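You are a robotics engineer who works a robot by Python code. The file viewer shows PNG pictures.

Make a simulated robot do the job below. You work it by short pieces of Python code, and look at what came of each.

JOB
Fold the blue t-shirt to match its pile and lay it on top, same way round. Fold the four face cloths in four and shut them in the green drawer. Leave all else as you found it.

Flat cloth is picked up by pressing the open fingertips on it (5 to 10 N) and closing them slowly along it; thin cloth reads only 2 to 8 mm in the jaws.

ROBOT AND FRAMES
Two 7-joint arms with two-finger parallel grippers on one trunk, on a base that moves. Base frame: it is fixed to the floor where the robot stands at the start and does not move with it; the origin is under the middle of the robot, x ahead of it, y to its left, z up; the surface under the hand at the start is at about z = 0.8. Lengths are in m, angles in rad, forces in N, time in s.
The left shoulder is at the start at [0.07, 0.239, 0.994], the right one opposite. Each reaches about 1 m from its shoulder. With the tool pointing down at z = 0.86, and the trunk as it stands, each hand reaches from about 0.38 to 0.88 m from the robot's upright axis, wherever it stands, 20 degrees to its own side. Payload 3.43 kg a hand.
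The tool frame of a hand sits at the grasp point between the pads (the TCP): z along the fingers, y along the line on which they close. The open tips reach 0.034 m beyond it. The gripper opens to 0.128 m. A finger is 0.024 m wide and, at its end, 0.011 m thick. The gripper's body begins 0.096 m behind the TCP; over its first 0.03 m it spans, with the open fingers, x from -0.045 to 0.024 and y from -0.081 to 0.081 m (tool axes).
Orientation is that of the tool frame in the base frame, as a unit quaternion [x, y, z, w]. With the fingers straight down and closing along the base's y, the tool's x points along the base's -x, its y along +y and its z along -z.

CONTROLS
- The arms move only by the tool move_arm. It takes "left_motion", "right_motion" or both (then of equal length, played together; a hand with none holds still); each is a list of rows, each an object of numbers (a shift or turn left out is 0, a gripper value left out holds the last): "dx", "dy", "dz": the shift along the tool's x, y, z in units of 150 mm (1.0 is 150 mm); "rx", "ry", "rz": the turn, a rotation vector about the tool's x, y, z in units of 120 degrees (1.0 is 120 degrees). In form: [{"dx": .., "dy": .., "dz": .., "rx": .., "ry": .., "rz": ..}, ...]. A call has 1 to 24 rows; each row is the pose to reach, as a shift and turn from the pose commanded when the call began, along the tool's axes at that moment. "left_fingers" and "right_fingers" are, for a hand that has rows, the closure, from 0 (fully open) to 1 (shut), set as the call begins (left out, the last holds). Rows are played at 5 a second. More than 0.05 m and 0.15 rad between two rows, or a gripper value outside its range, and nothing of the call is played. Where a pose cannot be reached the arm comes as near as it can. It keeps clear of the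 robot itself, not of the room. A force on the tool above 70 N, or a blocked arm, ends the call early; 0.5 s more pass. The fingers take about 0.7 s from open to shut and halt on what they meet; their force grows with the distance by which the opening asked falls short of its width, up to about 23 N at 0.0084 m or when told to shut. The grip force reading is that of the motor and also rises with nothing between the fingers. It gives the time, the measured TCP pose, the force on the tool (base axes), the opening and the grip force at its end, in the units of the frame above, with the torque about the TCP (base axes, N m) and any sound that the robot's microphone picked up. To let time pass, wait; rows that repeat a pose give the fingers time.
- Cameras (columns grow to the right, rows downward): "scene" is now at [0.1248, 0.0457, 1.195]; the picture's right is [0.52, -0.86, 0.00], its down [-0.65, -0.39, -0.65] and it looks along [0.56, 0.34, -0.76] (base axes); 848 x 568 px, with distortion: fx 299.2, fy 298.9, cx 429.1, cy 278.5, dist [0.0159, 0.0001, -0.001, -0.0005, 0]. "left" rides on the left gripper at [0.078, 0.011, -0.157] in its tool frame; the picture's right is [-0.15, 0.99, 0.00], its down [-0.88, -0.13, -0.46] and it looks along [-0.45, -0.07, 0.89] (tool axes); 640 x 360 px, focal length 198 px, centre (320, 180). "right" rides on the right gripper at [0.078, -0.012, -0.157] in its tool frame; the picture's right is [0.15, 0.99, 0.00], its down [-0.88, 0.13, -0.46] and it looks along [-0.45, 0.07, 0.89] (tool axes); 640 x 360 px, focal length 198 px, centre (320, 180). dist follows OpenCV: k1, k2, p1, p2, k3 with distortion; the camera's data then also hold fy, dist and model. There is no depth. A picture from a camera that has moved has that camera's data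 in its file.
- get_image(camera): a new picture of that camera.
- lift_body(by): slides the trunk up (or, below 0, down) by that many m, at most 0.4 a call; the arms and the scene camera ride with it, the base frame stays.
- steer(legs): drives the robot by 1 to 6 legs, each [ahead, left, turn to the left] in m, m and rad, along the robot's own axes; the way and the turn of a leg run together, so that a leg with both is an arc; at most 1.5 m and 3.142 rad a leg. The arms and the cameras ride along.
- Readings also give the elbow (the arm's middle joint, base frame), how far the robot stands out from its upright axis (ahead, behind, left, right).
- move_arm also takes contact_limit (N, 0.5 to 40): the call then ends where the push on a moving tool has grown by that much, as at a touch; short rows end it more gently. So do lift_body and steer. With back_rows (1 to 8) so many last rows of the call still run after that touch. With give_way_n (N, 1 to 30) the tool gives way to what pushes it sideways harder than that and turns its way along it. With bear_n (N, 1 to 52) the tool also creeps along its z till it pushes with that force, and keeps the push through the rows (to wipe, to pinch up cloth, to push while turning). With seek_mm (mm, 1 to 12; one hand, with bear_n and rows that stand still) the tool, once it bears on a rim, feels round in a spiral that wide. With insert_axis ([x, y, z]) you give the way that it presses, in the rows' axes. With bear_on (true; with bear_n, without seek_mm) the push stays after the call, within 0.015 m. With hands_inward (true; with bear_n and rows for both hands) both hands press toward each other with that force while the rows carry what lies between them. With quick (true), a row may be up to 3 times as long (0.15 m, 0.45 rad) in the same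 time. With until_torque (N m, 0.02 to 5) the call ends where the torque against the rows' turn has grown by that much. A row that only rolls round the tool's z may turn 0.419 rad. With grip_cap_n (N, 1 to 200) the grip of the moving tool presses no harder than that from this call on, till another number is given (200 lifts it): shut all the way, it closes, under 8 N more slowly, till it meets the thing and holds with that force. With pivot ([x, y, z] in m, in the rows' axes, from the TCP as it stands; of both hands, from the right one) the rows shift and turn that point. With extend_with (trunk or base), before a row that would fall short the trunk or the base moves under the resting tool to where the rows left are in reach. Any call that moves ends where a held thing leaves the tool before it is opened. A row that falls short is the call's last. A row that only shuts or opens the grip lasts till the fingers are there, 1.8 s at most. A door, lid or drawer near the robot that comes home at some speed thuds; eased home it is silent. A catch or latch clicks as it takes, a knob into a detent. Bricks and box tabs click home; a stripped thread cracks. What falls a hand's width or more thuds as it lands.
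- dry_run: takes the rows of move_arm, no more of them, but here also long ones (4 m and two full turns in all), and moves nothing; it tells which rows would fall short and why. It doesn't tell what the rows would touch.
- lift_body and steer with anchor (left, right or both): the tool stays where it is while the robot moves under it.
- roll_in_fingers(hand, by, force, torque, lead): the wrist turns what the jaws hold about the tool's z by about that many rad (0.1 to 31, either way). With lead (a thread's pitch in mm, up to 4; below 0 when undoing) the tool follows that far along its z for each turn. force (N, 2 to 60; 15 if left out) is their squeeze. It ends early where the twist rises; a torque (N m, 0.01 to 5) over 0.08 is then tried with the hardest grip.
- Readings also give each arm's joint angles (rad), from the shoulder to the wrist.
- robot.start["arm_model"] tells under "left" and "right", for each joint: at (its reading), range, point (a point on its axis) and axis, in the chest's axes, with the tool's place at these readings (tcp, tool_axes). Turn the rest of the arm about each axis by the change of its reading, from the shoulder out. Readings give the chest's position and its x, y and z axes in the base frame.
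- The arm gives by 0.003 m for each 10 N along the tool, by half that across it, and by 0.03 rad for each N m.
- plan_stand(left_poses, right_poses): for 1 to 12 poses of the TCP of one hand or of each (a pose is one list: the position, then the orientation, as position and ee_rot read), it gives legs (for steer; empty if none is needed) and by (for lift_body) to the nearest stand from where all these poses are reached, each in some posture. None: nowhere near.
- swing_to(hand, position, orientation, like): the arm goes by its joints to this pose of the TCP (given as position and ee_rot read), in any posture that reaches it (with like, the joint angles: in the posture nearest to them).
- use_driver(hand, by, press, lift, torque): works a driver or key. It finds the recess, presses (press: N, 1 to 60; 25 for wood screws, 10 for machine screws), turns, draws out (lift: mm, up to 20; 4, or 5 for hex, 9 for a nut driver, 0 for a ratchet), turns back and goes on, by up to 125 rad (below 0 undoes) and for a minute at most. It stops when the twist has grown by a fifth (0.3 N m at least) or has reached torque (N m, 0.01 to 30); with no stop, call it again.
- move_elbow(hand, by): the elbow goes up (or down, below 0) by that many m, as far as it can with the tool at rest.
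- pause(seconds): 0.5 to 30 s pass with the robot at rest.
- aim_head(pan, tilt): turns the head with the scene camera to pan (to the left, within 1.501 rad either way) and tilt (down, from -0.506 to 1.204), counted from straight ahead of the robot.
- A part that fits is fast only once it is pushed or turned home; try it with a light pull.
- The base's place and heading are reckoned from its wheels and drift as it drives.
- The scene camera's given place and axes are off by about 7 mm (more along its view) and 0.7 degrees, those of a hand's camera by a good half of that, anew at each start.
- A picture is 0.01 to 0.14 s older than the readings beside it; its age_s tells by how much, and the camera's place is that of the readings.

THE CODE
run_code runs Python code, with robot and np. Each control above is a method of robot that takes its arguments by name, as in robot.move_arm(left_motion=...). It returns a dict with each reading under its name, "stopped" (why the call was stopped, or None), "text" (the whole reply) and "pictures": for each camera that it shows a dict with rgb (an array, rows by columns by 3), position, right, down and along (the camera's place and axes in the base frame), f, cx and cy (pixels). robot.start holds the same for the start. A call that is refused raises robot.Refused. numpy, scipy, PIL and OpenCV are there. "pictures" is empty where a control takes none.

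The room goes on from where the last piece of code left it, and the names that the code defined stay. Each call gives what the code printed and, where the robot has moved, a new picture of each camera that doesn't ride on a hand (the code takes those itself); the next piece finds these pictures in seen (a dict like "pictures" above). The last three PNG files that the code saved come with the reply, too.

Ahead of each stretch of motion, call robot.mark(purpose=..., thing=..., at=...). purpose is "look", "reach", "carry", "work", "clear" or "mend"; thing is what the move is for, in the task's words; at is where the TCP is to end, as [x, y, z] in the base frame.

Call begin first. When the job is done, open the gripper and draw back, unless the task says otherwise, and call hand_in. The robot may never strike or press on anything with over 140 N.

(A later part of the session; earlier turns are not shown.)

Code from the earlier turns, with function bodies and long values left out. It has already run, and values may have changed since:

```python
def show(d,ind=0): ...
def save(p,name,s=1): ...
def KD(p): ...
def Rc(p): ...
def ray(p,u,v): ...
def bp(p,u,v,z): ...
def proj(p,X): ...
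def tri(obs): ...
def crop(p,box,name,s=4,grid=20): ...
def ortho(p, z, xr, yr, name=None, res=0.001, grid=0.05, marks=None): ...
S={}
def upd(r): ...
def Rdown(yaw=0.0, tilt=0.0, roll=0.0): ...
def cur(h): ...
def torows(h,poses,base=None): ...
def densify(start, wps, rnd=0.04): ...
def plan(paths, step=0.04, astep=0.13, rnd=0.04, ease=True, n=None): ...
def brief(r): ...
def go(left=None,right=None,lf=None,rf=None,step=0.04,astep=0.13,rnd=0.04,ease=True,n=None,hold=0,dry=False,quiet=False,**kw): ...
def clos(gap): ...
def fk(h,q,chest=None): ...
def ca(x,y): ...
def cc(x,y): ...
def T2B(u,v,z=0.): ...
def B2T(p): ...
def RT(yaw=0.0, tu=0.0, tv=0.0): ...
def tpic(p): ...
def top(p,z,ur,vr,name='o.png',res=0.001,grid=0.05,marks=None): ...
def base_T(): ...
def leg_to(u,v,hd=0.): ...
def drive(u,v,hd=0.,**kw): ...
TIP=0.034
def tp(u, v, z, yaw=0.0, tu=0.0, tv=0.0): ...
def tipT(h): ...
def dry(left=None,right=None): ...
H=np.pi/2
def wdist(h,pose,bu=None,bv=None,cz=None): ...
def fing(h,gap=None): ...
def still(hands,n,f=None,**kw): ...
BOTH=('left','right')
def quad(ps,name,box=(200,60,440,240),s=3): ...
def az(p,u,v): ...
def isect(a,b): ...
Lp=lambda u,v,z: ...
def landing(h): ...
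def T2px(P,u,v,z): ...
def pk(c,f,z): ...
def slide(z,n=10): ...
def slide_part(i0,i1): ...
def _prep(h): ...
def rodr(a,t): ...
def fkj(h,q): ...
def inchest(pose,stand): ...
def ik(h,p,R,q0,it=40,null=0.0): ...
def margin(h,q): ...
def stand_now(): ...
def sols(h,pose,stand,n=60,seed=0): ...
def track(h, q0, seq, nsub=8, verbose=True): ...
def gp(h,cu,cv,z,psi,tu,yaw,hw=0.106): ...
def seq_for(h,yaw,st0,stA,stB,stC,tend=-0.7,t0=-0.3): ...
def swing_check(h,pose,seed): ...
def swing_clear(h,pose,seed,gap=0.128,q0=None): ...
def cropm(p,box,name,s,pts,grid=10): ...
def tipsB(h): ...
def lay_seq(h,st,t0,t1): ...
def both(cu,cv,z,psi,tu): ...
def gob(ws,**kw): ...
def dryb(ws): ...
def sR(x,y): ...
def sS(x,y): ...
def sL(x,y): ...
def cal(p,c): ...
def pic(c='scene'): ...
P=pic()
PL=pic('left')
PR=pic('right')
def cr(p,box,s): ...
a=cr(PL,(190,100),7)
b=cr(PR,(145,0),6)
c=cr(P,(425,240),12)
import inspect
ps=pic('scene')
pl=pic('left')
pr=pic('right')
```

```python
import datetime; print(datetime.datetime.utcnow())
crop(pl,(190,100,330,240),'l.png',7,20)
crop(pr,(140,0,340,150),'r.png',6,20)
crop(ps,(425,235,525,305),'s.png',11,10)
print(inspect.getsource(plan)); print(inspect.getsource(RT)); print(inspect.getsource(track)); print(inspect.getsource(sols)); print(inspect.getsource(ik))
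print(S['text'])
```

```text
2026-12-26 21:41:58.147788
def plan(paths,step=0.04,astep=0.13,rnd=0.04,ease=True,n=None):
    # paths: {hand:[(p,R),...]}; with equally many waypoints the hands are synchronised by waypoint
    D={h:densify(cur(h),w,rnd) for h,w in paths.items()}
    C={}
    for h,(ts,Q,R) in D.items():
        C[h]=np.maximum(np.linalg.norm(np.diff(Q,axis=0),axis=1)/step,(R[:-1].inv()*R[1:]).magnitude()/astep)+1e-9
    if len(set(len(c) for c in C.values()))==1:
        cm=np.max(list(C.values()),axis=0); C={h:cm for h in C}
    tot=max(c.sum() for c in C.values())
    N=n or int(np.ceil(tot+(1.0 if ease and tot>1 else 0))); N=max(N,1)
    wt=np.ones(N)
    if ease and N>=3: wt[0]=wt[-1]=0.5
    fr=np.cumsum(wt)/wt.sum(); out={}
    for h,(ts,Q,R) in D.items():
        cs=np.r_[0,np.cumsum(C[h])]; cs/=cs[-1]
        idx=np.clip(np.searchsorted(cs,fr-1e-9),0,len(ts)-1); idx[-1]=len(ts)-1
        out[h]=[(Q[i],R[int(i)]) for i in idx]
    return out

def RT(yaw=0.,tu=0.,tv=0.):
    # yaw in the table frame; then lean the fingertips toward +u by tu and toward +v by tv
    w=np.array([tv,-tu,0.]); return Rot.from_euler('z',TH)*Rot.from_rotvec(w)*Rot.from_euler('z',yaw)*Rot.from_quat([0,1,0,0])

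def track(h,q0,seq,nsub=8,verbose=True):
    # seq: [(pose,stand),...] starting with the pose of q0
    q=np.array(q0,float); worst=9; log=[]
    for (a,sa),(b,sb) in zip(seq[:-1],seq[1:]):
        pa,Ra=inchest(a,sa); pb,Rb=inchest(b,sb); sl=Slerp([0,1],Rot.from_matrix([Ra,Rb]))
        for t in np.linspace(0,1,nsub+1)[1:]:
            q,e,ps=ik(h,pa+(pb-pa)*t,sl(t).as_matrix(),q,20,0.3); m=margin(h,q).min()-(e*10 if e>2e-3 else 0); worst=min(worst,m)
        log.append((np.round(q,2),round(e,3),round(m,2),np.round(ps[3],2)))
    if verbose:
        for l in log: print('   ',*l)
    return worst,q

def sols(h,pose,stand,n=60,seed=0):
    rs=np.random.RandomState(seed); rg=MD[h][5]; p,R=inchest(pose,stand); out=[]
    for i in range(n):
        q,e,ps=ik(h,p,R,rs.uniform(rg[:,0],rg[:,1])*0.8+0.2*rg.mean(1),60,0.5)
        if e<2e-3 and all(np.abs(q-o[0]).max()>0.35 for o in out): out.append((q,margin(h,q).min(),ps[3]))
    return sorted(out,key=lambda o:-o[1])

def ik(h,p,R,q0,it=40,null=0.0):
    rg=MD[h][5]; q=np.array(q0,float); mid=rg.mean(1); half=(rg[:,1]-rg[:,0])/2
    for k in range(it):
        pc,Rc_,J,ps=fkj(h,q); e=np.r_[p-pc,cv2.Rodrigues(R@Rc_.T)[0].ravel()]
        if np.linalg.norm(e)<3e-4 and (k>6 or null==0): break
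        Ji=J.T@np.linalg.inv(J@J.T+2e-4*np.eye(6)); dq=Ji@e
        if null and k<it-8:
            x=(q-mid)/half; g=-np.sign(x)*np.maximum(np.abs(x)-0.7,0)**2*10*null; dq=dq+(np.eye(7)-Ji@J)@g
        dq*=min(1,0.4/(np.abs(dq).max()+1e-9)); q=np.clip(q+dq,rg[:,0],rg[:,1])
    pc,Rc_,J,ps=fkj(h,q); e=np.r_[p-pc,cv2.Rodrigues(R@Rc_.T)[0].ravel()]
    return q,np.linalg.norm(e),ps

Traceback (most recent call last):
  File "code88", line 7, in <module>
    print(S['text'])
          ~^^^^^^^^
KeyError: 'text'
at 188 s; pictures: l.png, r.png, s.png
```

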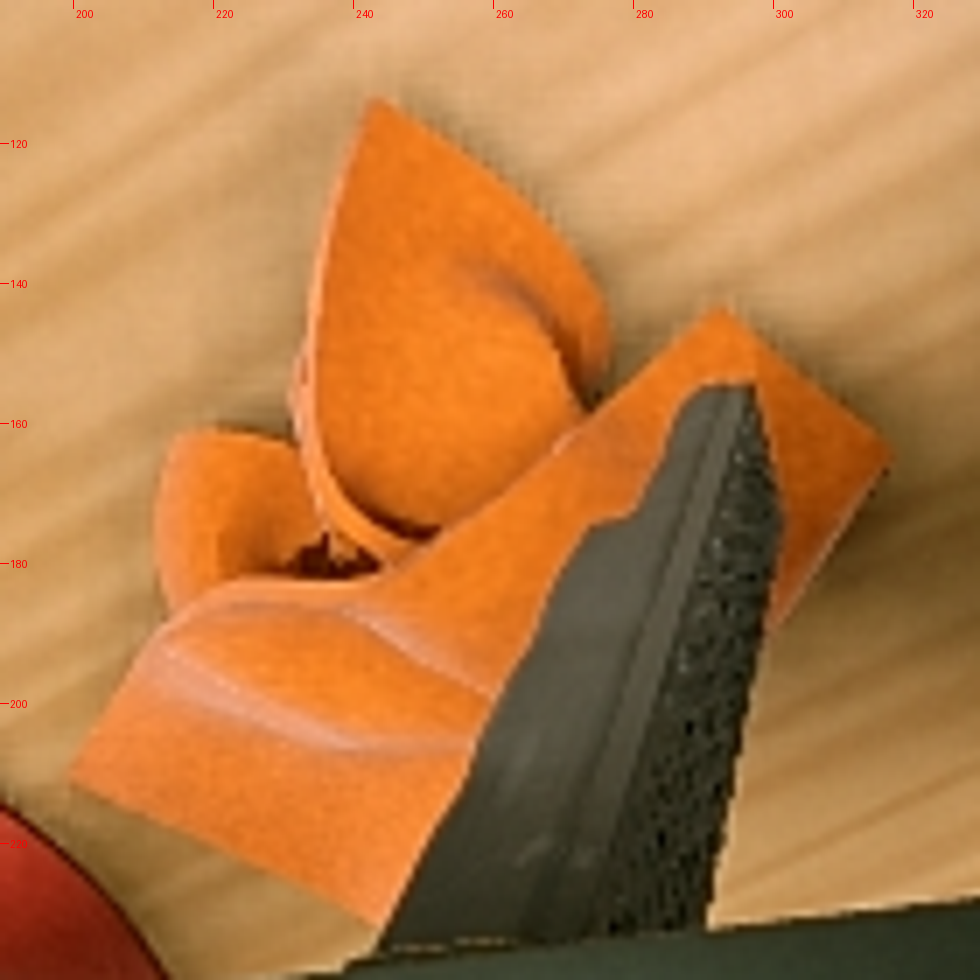

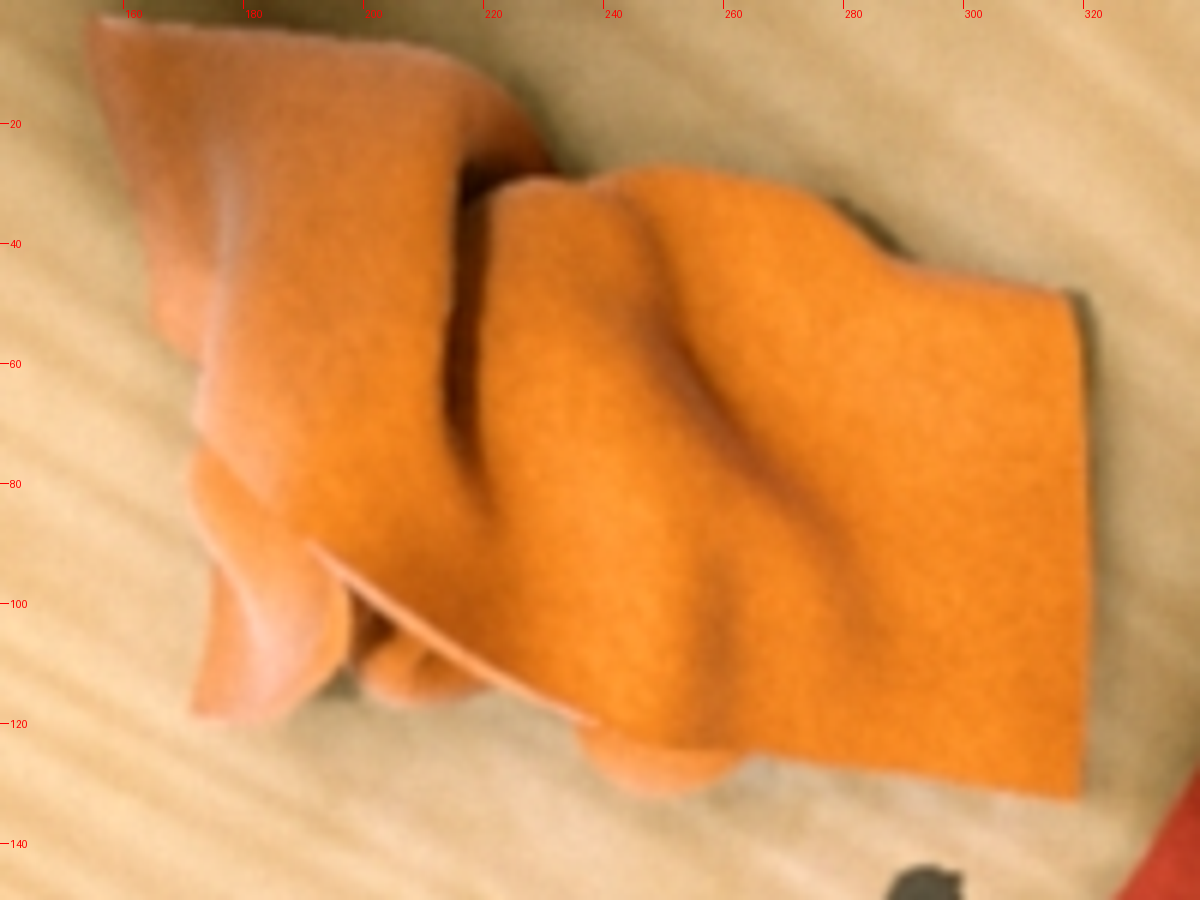

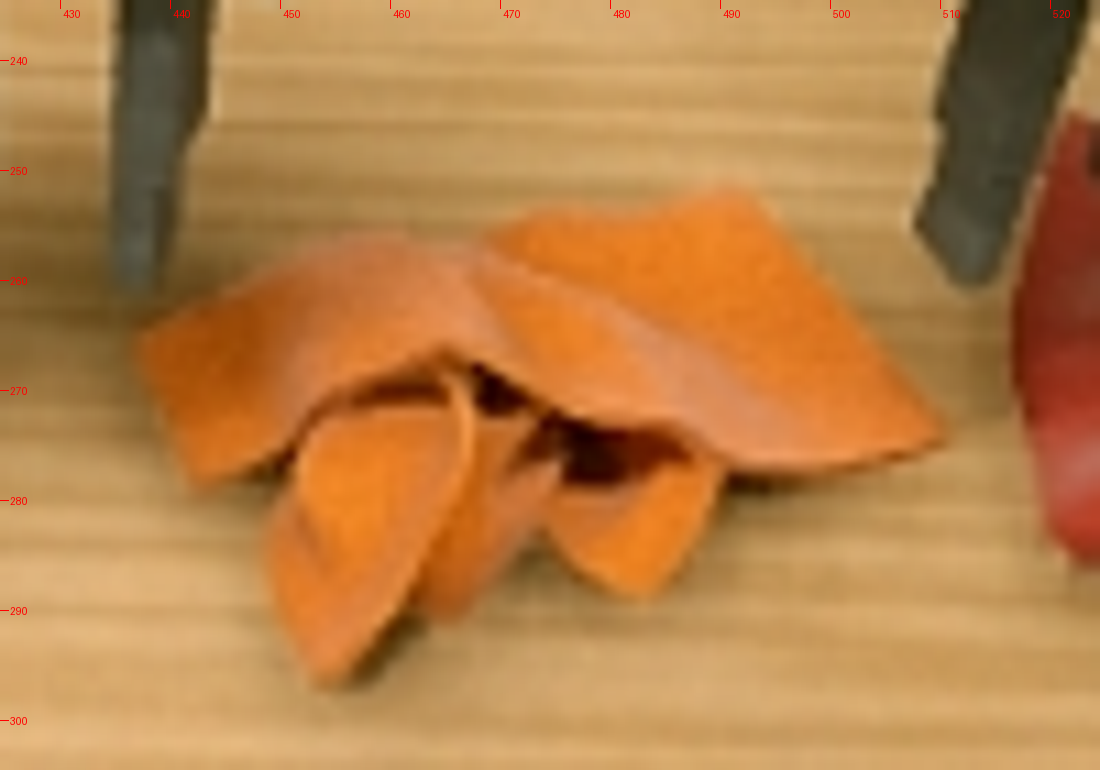

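```python
for nm,(a,b) in dict(C1=(292.8,143.5),F=(317,164.5),G1=(276.5,147),G2=(274,155),G0=(270,134),tip=(243,113),cross=(273,159)).items():
    print(nm,[np.round(B2T(bp(pl,a,b,z))[:2],4) for z in(0.803,0.81,0.82,0.83)])
top(pl,0.804,(0.80,1.02),(-0.66,-0.44),'l.png',0.00025,0.02)
top(ps,0.804,(0.80,1.04),(-0.76,-0.46),'s.png',0.0003,0.02)
top(pr,0.804,(0.80,1.04),(-0.82,-0.52),'r.png',0.0003,0.02)
print(S.keys())
```

```text
C1 [array([ 0.9076, -0.5184]), array([ 0.9063, -0.5165]), array([ 0.9043, -0.5138]), array([ 0.9024, -0.5111])]
F [array([ 0.9553, -0.5054]), array([ 0.9528, -0.5038]), array([ 0.9492, -0.5016]), array([ 0.9457, -0.4993])]
G1 [array([ 0.8993, -0.5424]), array([ 0.8982, -0.5399]), array([ 0.8965, -0.5364]), array([ 0.8949, -0.5328])]
G2 [array([ 0.9075, -0.5533]), array([ 0.9062, -0.5506]), array([ 0.9043, -0.5467]), array([ 0.9023, -0.5427])]
G0 [array([ 0.8786, -0.5386]), array([ 0.878 , -0.5362]), array([ 0.877 , -0.5328]), array([ 0.8761, -0.5294])]
tip [array([ 0.8358, -0.5524]), array([ 0.8362, -0.5497]), array([ 0.8367, -0.5458]), array([ 0.8373, -0.5419])]
cross [array([ 0.9119, -0.5586]), array([ 0.9105, -0.5558]), array([ 0.9084, -0.5517]), array([ 0.9063, -0.5475])]
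dict_keys(['stopped', 'time_s', 'left_position', 'left_ee_rot', 'left_ft_force', 'left_ft_torque', 'left_finger_gap', 'left_finger_force', 'left_joint angles', 'left_elbow', 'right_position', 'right_ee_rot', 'right_ft_force', 'right_ft_torque', 'right_finger_gap', 'right_finger_force', 'right_joint angles', 'right_elbow', 'trunk travel left (down, up)', 'robot x, y, heading', 'stands out', 'chest position', 'chest axes', 'head pan, tilt', "right joints allow a turn about the tool's z of", "left joints allow a turn about the tool's z of", 'stopped in row 9 (left hand)', 'left_mean force', 'right_mean force'])
at 188 s; pictures: l.png, s.png, r.png
```

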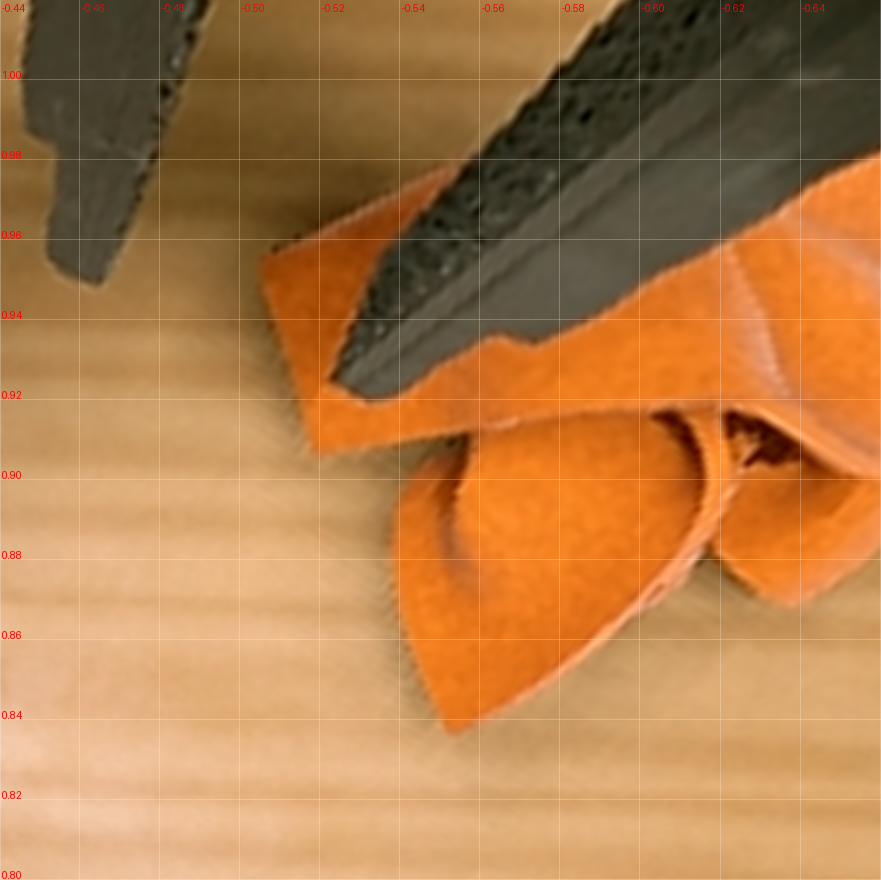

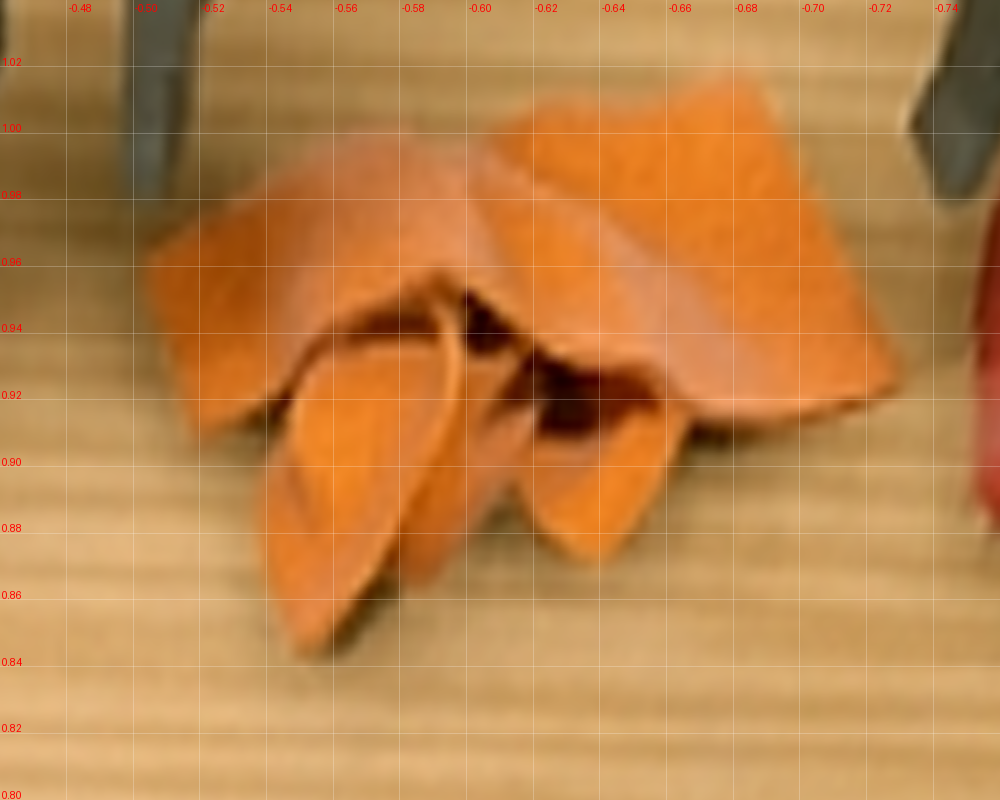

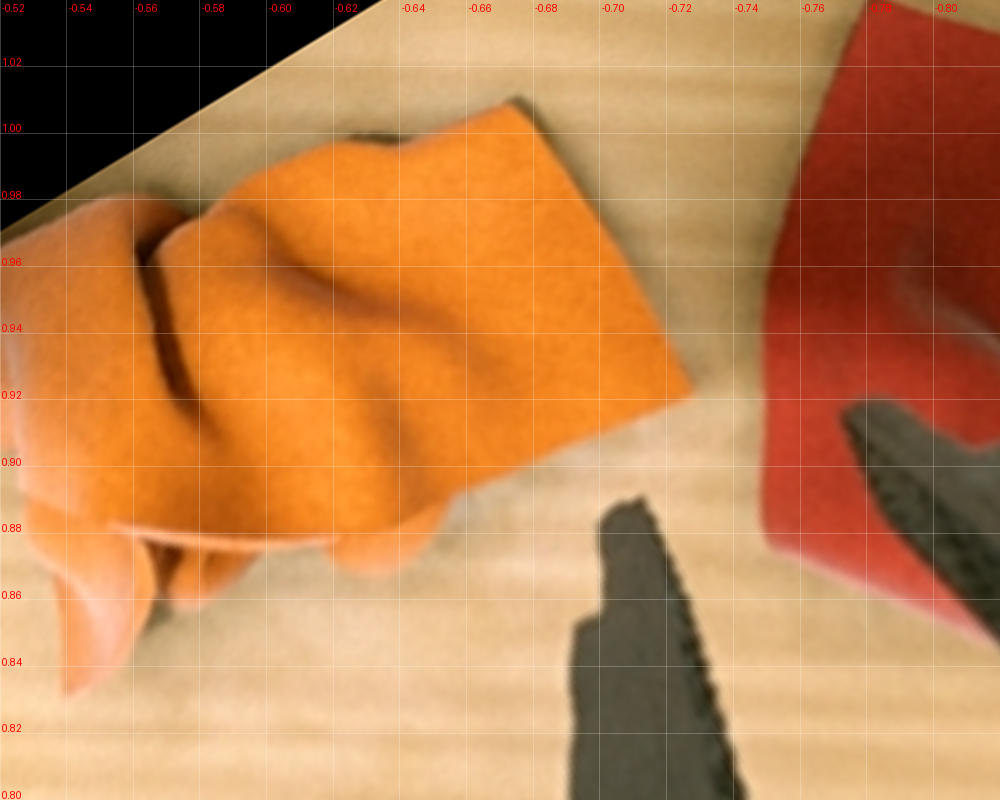

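```python
def land(pose,g):
    p,R=pose
    return [B2T(p+R.apply([x,s*(g/2+t),TIP])) for s in(-1,1) for x in(-.012,.012) for t in(0,0.011)]
YRo=-3*H+0.42
Lp=lambda z: tp(0.914,-0.527,z,0.1,0,-0.12)
Rp=lambda z: tp(0.9385,-0.706,z,YRo)
go(left=[Lp(0.885),Lp(0.812)],right=[Rp(0.875),Rp(0.812)],dry=True)
mk=land(Lp(0.804),0.034)+land(Rp(0.804),0.042)
print(np.round(mk,3))
top(ps,0.804,(0.84,1.04),(-0.76,-0.46),'s.png',0.0003,0.02,marks=mk)
print(S['left_joint angles'],S['right_joint angles'])
```

```text
dry 15 rows: every row is in reach
[[ 0.928 -0.543  0.806]
 [ 0.929 -0.553  0.807]
 [ 0.904 -0.545  0.806]
 [ 0.905 -0.556  0.807]
 [ 0.924 -0.509  0.802]
 [ 0.923 -0.498  0.801]
 [ 0.9   -0.511  0.802]
 [ 0.899 -0.501  0.801]
 [ 0.953 -0.686  0.804]
 [ 0.963 -0.682  0.804]
 [ 0.963 -0.708  0.804]
 [ 0.973 -0.704  0.804]
 [ 0.914 -0.704  0.804]
 [ 0.904 -0.708  0.804]
 [ 0.924 -0.726  0.804]
 [ 0.914 -0.73   0.804]]
[1.456, 0.124, -1.906, 1.19, 1.581, -1.203, 0.691] [1.381, 0.616, -1.747, 1.403, 1.454, -1.262, -2.726]
at 188 s; pictures: scene, s.png
```

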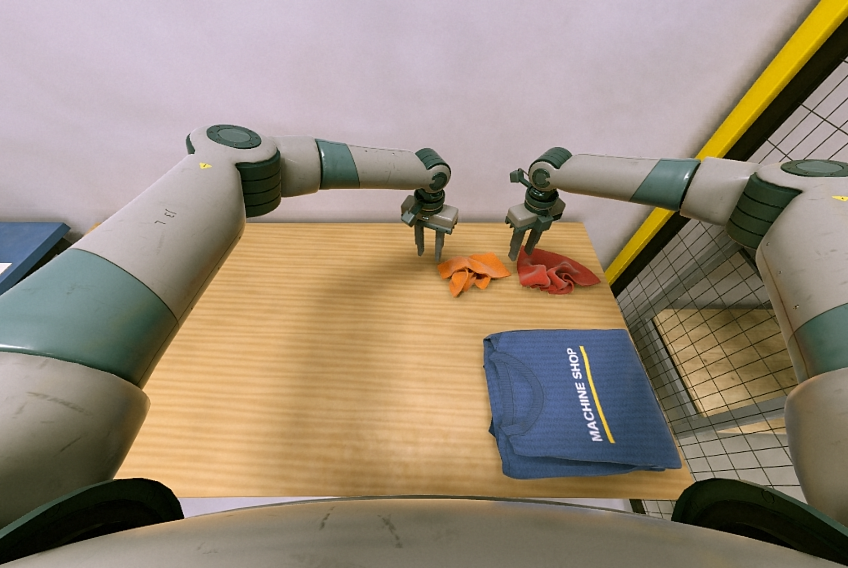

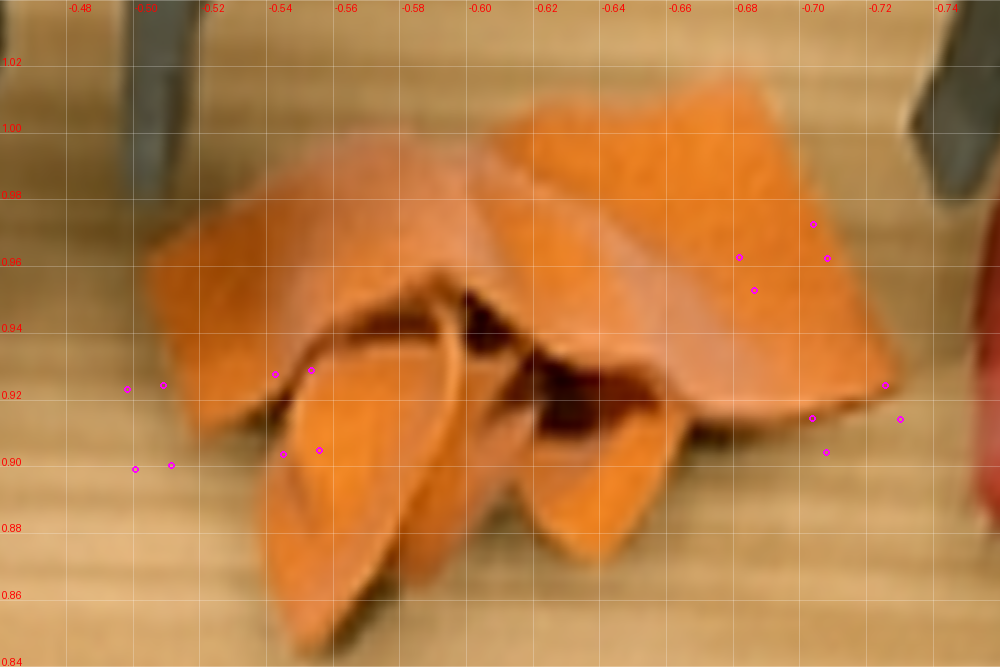

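```python
Lp=lambda z: tp(0.918,-0.527,z,0.1,0,-0.12)
Rp=lambda z: tp(0.942,-0.7045,z,YRo)
robot.mark(purpose='reach',thing='orange face cloth',at=list(map(float,Rp(0.805)[0])))
go(left=[Lp(0.885),Lp(0.812)],right=[Rp(0.875),Rp(0.810)],lf=clos(0.034),rf=clos(0.042),astep=0.145,rnd=0.02)
ps=pic('scene'); pl=pic('left'); pr=pic('right')
crop(ps,(405,215,535,305),'s.png',8,10); save(pl,'l.png',2); save(pr,'r.png',2)
```

```text
t=191.2 | l [ 0.8614 -0.6114  0.8461] F[ 0.1 -0.3  1.2] gap 0.0339 gf 0.1 | r [ 0.8672 -0.7945  0.8444] F[ 0.1  0.1 -0.1] gap 0.0429 gf 0.0 
   > left joints allow a turn about the tool's z of: [4.014, -1.92]
   > right joints allow a turn about the tool's z of: [4.363, -1.571]
at 192 s; pictures: scene, s.png, l.png, r.png
```

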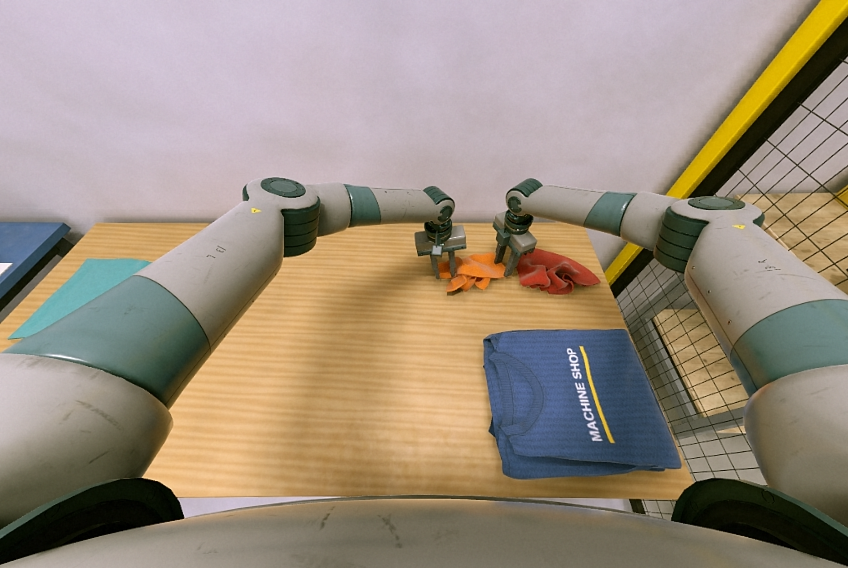

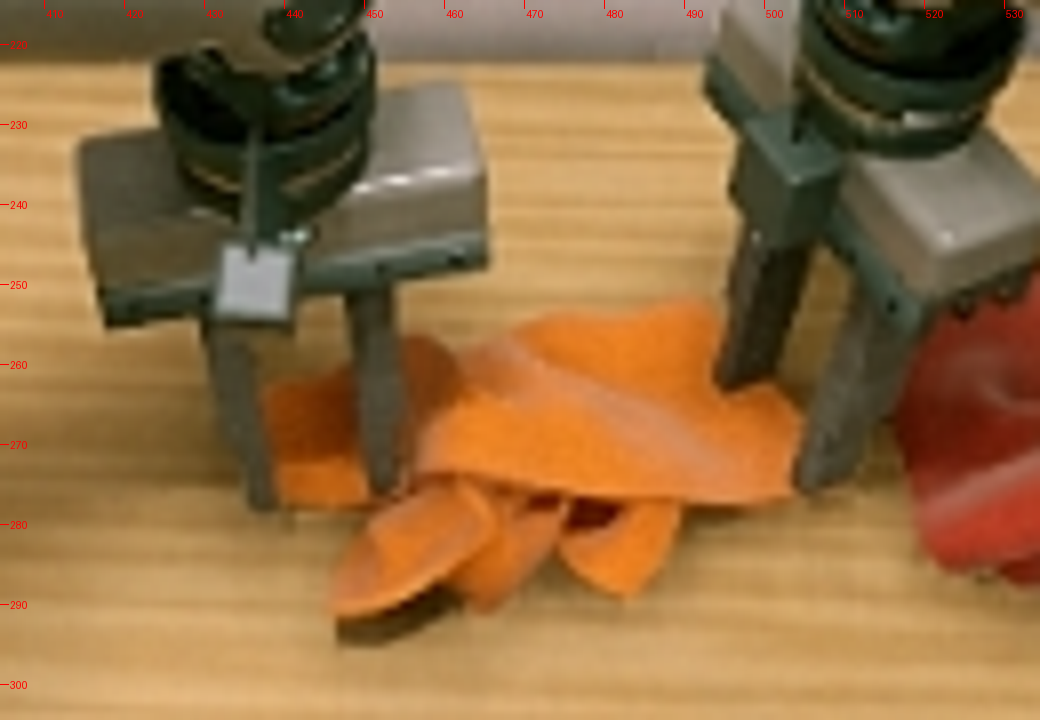

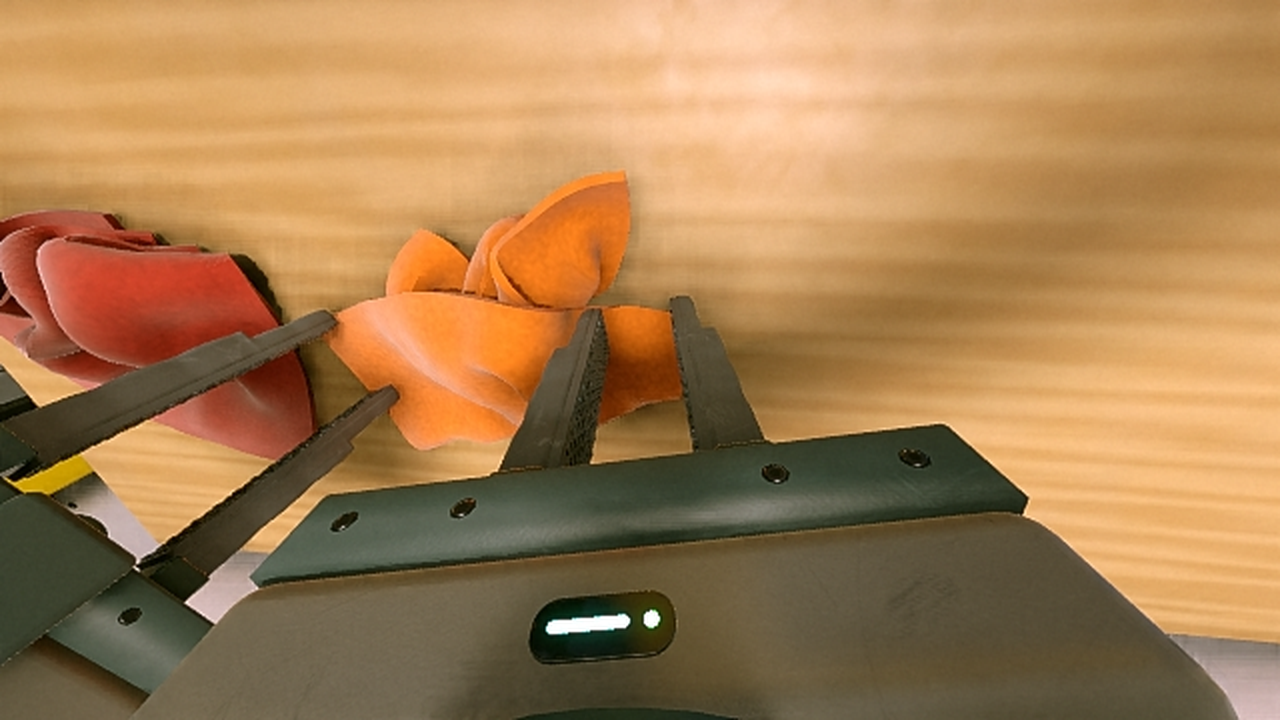

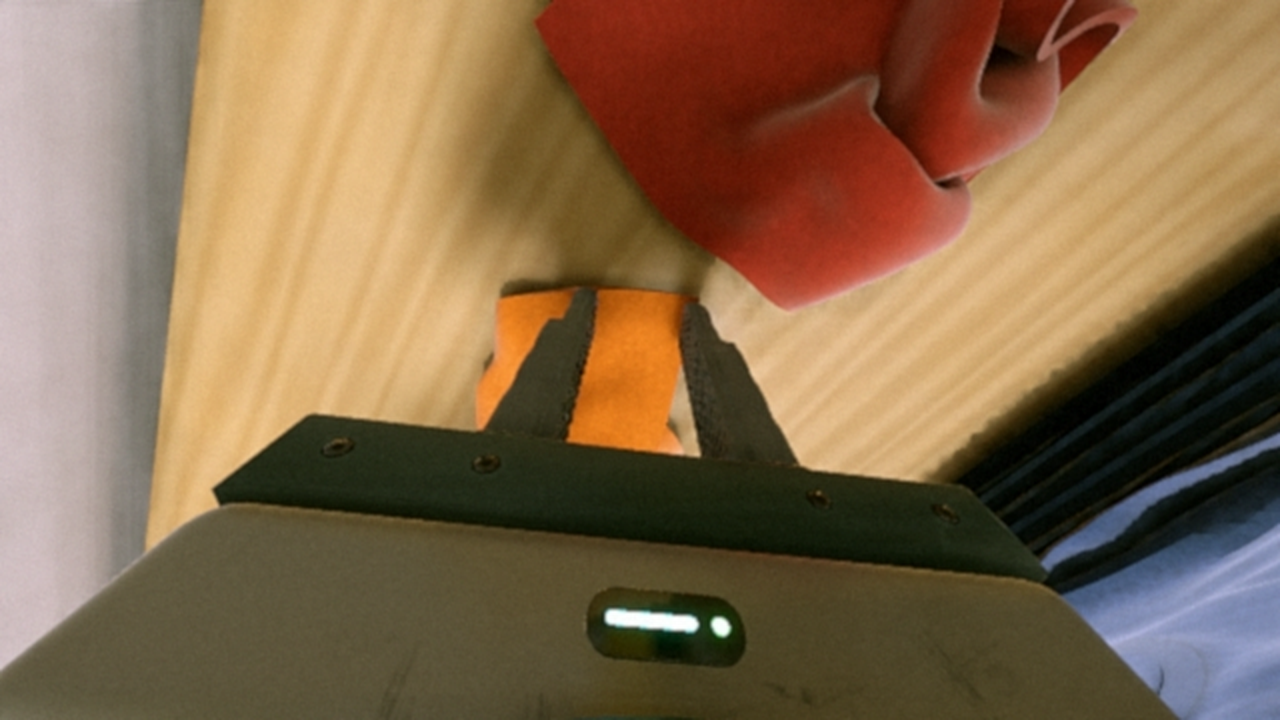

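```python
still(BOTH,4,bear_n=7)
still(BOTH,5,f=1.0,bear_n=7,grip_cap_n=7)
print(tipT('left'),tipT('right'))
ps=pic('scene'); pl=pic('left'); pr=pic('right')
crop(ps,(405,215,535,305),'s.png',8,10); crop(pl,(200,80,420,240),'l.png',5); crop(pr,(200,80,420,240),'r.png',5)
```

```text
t=193.2 | l [ 0.8609 -0.6125  0.8422] F[-0.1  0.7  2.8] gap 0.0339 gf 0.0 | r [ 0.8676 -0.794   0.8377] F[-1.4 -0.3  7.4] gap 0.0423 gf 0.0 
   > left joints allow a turn about the tool's z of: [4.014, -1.92]
   > right joints allow a turn about the tool's z of: [4.363, -1.571]
t=197.2 | l [ 0.8613 -0.6138  0.8395] F[-1.8 -0.5  6.9] gap 0.0045 gf 6.2 | r [ 0.8675 -0.7939  0.8377] F[0.8 0.1 6.8] gap 0.0057 gf 7.8 
   > left joints allow a turn about the tool's z of: [4.014, -1.92]
   > right joints allow a turn about the tool's z of: [4.363, -1.571]
[ 0.9182 -0.5291  0.8058] [ 0.9424 -0.7031  0.8037]
at 197 s; pictures: scene, s.png, l.png, r.png
```

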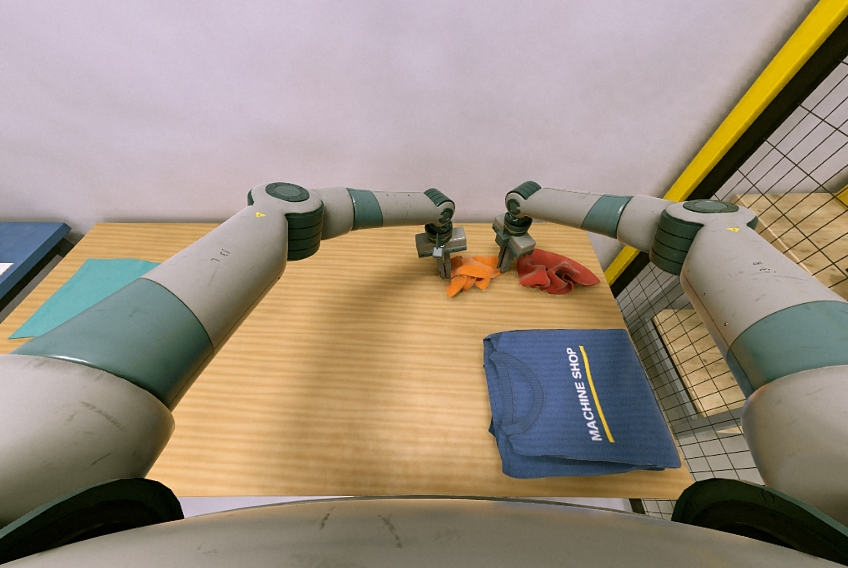

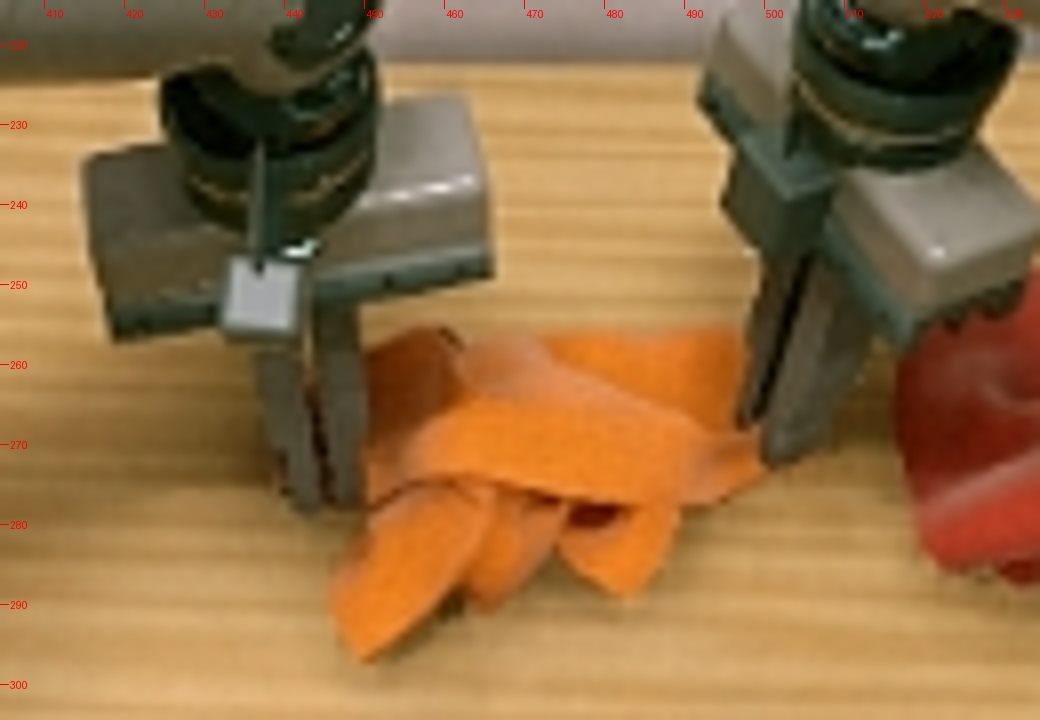

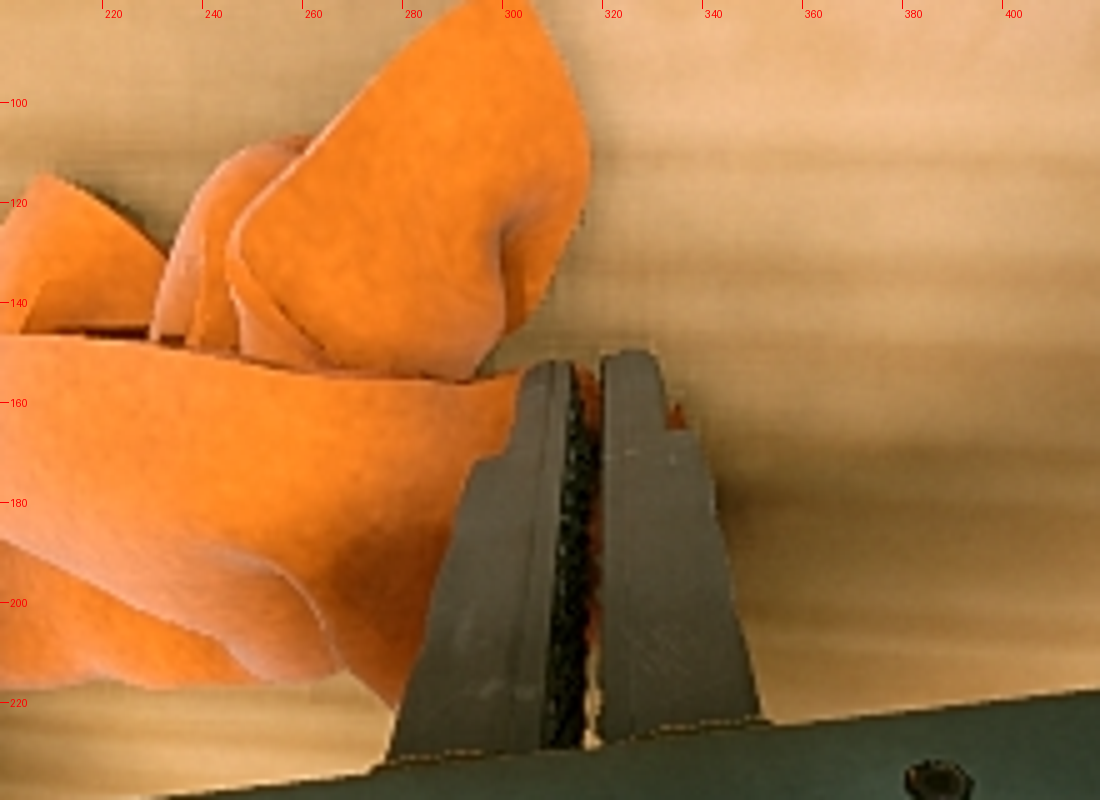

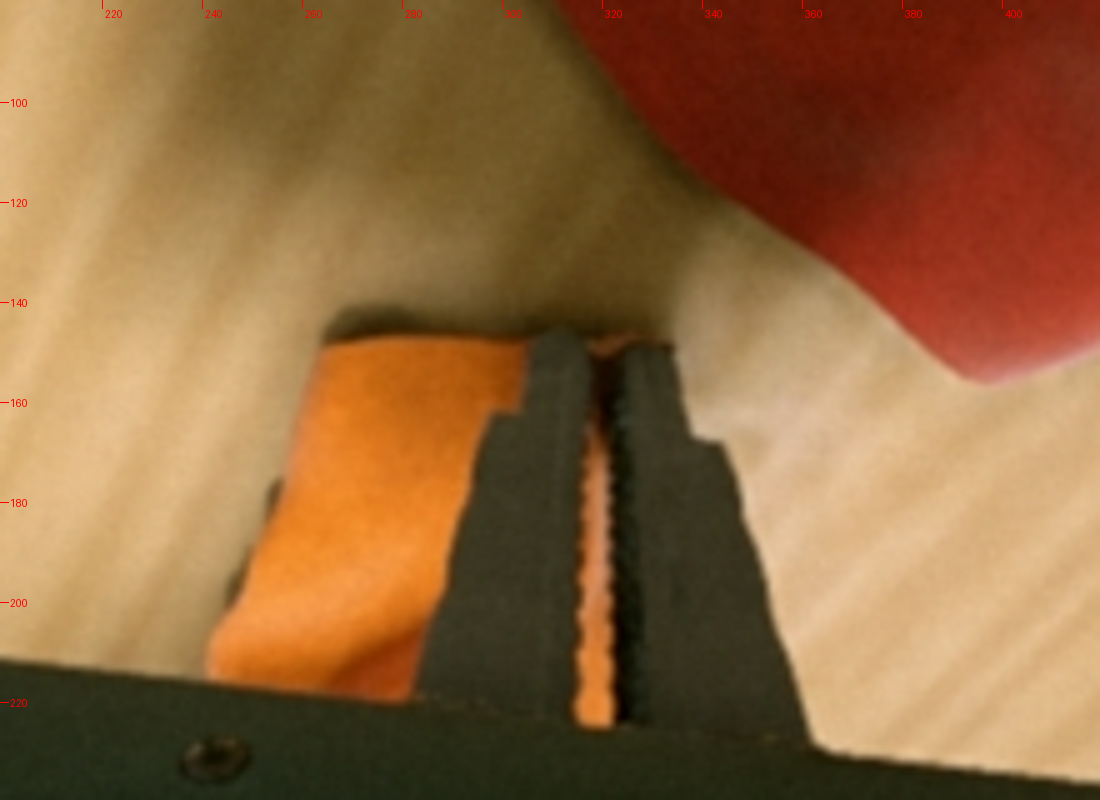

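```python
def pair(u,v,z,sep=0.21,du=0.02,tuL=0.,tuR=0.,tvL=-0.12,yaw=0.):
    c,s=np.cos(yaw),np.sin(yaw)
    def P(a,b): return (u+c*a-s*b,v+s*a+c*b)
    return tp(*P(-du/2,sep/2),z,yaw,tuL,tvL), tp(*P(du/2,-sep/2),z,-3*H+yaw,tuR,0)
W=[pair(0.92,-0.60,0.92,0.195),pair(0.88,-0.52,1.07,0.208,tuL=-0.2),pair(0.70,-0.19,1.10,0.21,tuL=-0.3)]
go(left=[w[0] for w in W],right=[w[1] for w in W],dry=True)
W2=W+[pair(0.68,-0.19,1.04),pair(0.82,-0.19,0.93),pair(0.68,-0.19,0.815)]
go(left=[w[0] for w in W2],right=[w[1] for w in W2],dry=True)
st=stand_now()
for i,h in enumerate(BOTH):
    print(h); track(h,S[h+'_joint angles'],[(cur(h),st)]+[(w[i],st) for w in W2])
```

```text
dry 18 rows: every row is in reach
dry 29 rows: every row is in reach
left
    [ 1.43  0.18 -1.82  1.25  1.59 -1.16  1.08] 0.0 0.58 [ 0.49  0.28 -0.06]
    [ 1.62  0.38 -1.72  1.41  1.88 -1.45  1.  ] 0.0 0.56 [0.48 0.37 0.02]
    [ 1.82  1.2  -1.89  1.94  1.92 -1.61  0.72] 0.0 0.4 [0.25 0.62 0.04]
    [ 1.7   1.39 -1.87  2.22  1.57 -1.33  0.83] 0.0 0.29 [0.17 0.65 0.01]
    [ 1.46  1.07 -1.85  1.72  1.56 -1.13  0.64] 0.0 0.72 [ 0.3   0.6  -0.03]
    [ 1.16  1.21 -1.88  1.96  1.21 -0.91  0.86] 0.0 0.55 [ 0.23  0.63 -0.08]
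right
    [ 1.36  0.54 -1.66  1.34  1.44 -1.34 -0.75] 0.0 0.67 [ 0.44 -0.43 -0.08]
    [ 1.59  0.5  -1.64  1.58  1.59 -1.51 -0.51] 0.0 0.5 [ 0.46 -0.42  0.01]
    [ 1.69 -0.14 -1.66  1.6   1.69 -1.47  0.15] 0.0 0.26 [ 0.48 -0.15  0.05]
    [ 1.57 -0.15 -1.69  1.64  1.56 -1.45  0.21] 0.0 0.25 [ 0.49 -0.15 -0.  ]
    [ 1.35 -0.2  -1.69  1.09  1.41 -1.41 -0.26] 0.0 0.2 [ 0.47 -0.12 -0.09]
    [ 1.08 -0.15 -1.74  1.4   1.11 -1.41  0.05] 0.0 0.25 [ 0.43 -0.14 -0.2 ]
at 197 s; pictures: scene
```

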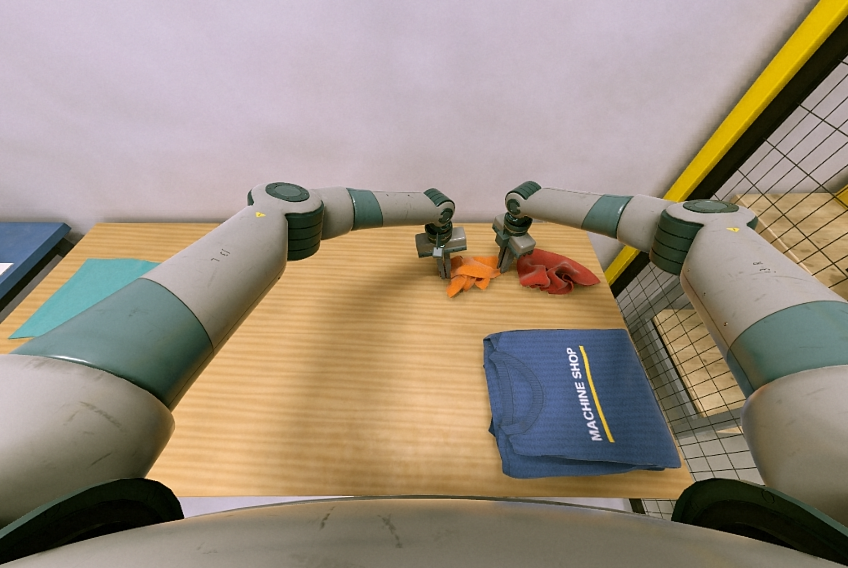

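```python
W=[pair(0.92,-0.605,0.92,0.195),pair(0.88,-0.53,1.07,0.208,tuL=-0.2),pair(0.66,-0.22,1.095,0.21,tuL=-0.3)]
robot.mark(purpose='carry',thing='orange face cloth',at=list(map(float,W[-1][0][0])))
go(left=[w[0] for w in W],right=[w[1] for w in W],lf=1,rf=1,grip_cap_n=200,step=0.035,rnd=0.08)
ps=pic('scene'); pl=pic('left'); pr=pic('right')
save(ps,'s.png',1.5); save(pl,'l.png',2); save(pr,'r.png',2)
```

```text
t=202.6 | l [ 0.6451 -0.1776  1.1253] F[-1.  -0.2 -0.1] gap 0.0036 gf 4.0 | r [ 0.6334 -0.3902  1.1235] F[-0.4 -0.2 -0.3] gap 0.0045 gf 23.0 
   > left joints allow a turn about the tool's z of: [3.84, -2.094]
   > right joints allow a turn about the tool's z of: [2.618, -3.142]
at 203 s; pictures: scene, s.png, l.png, r.png
```

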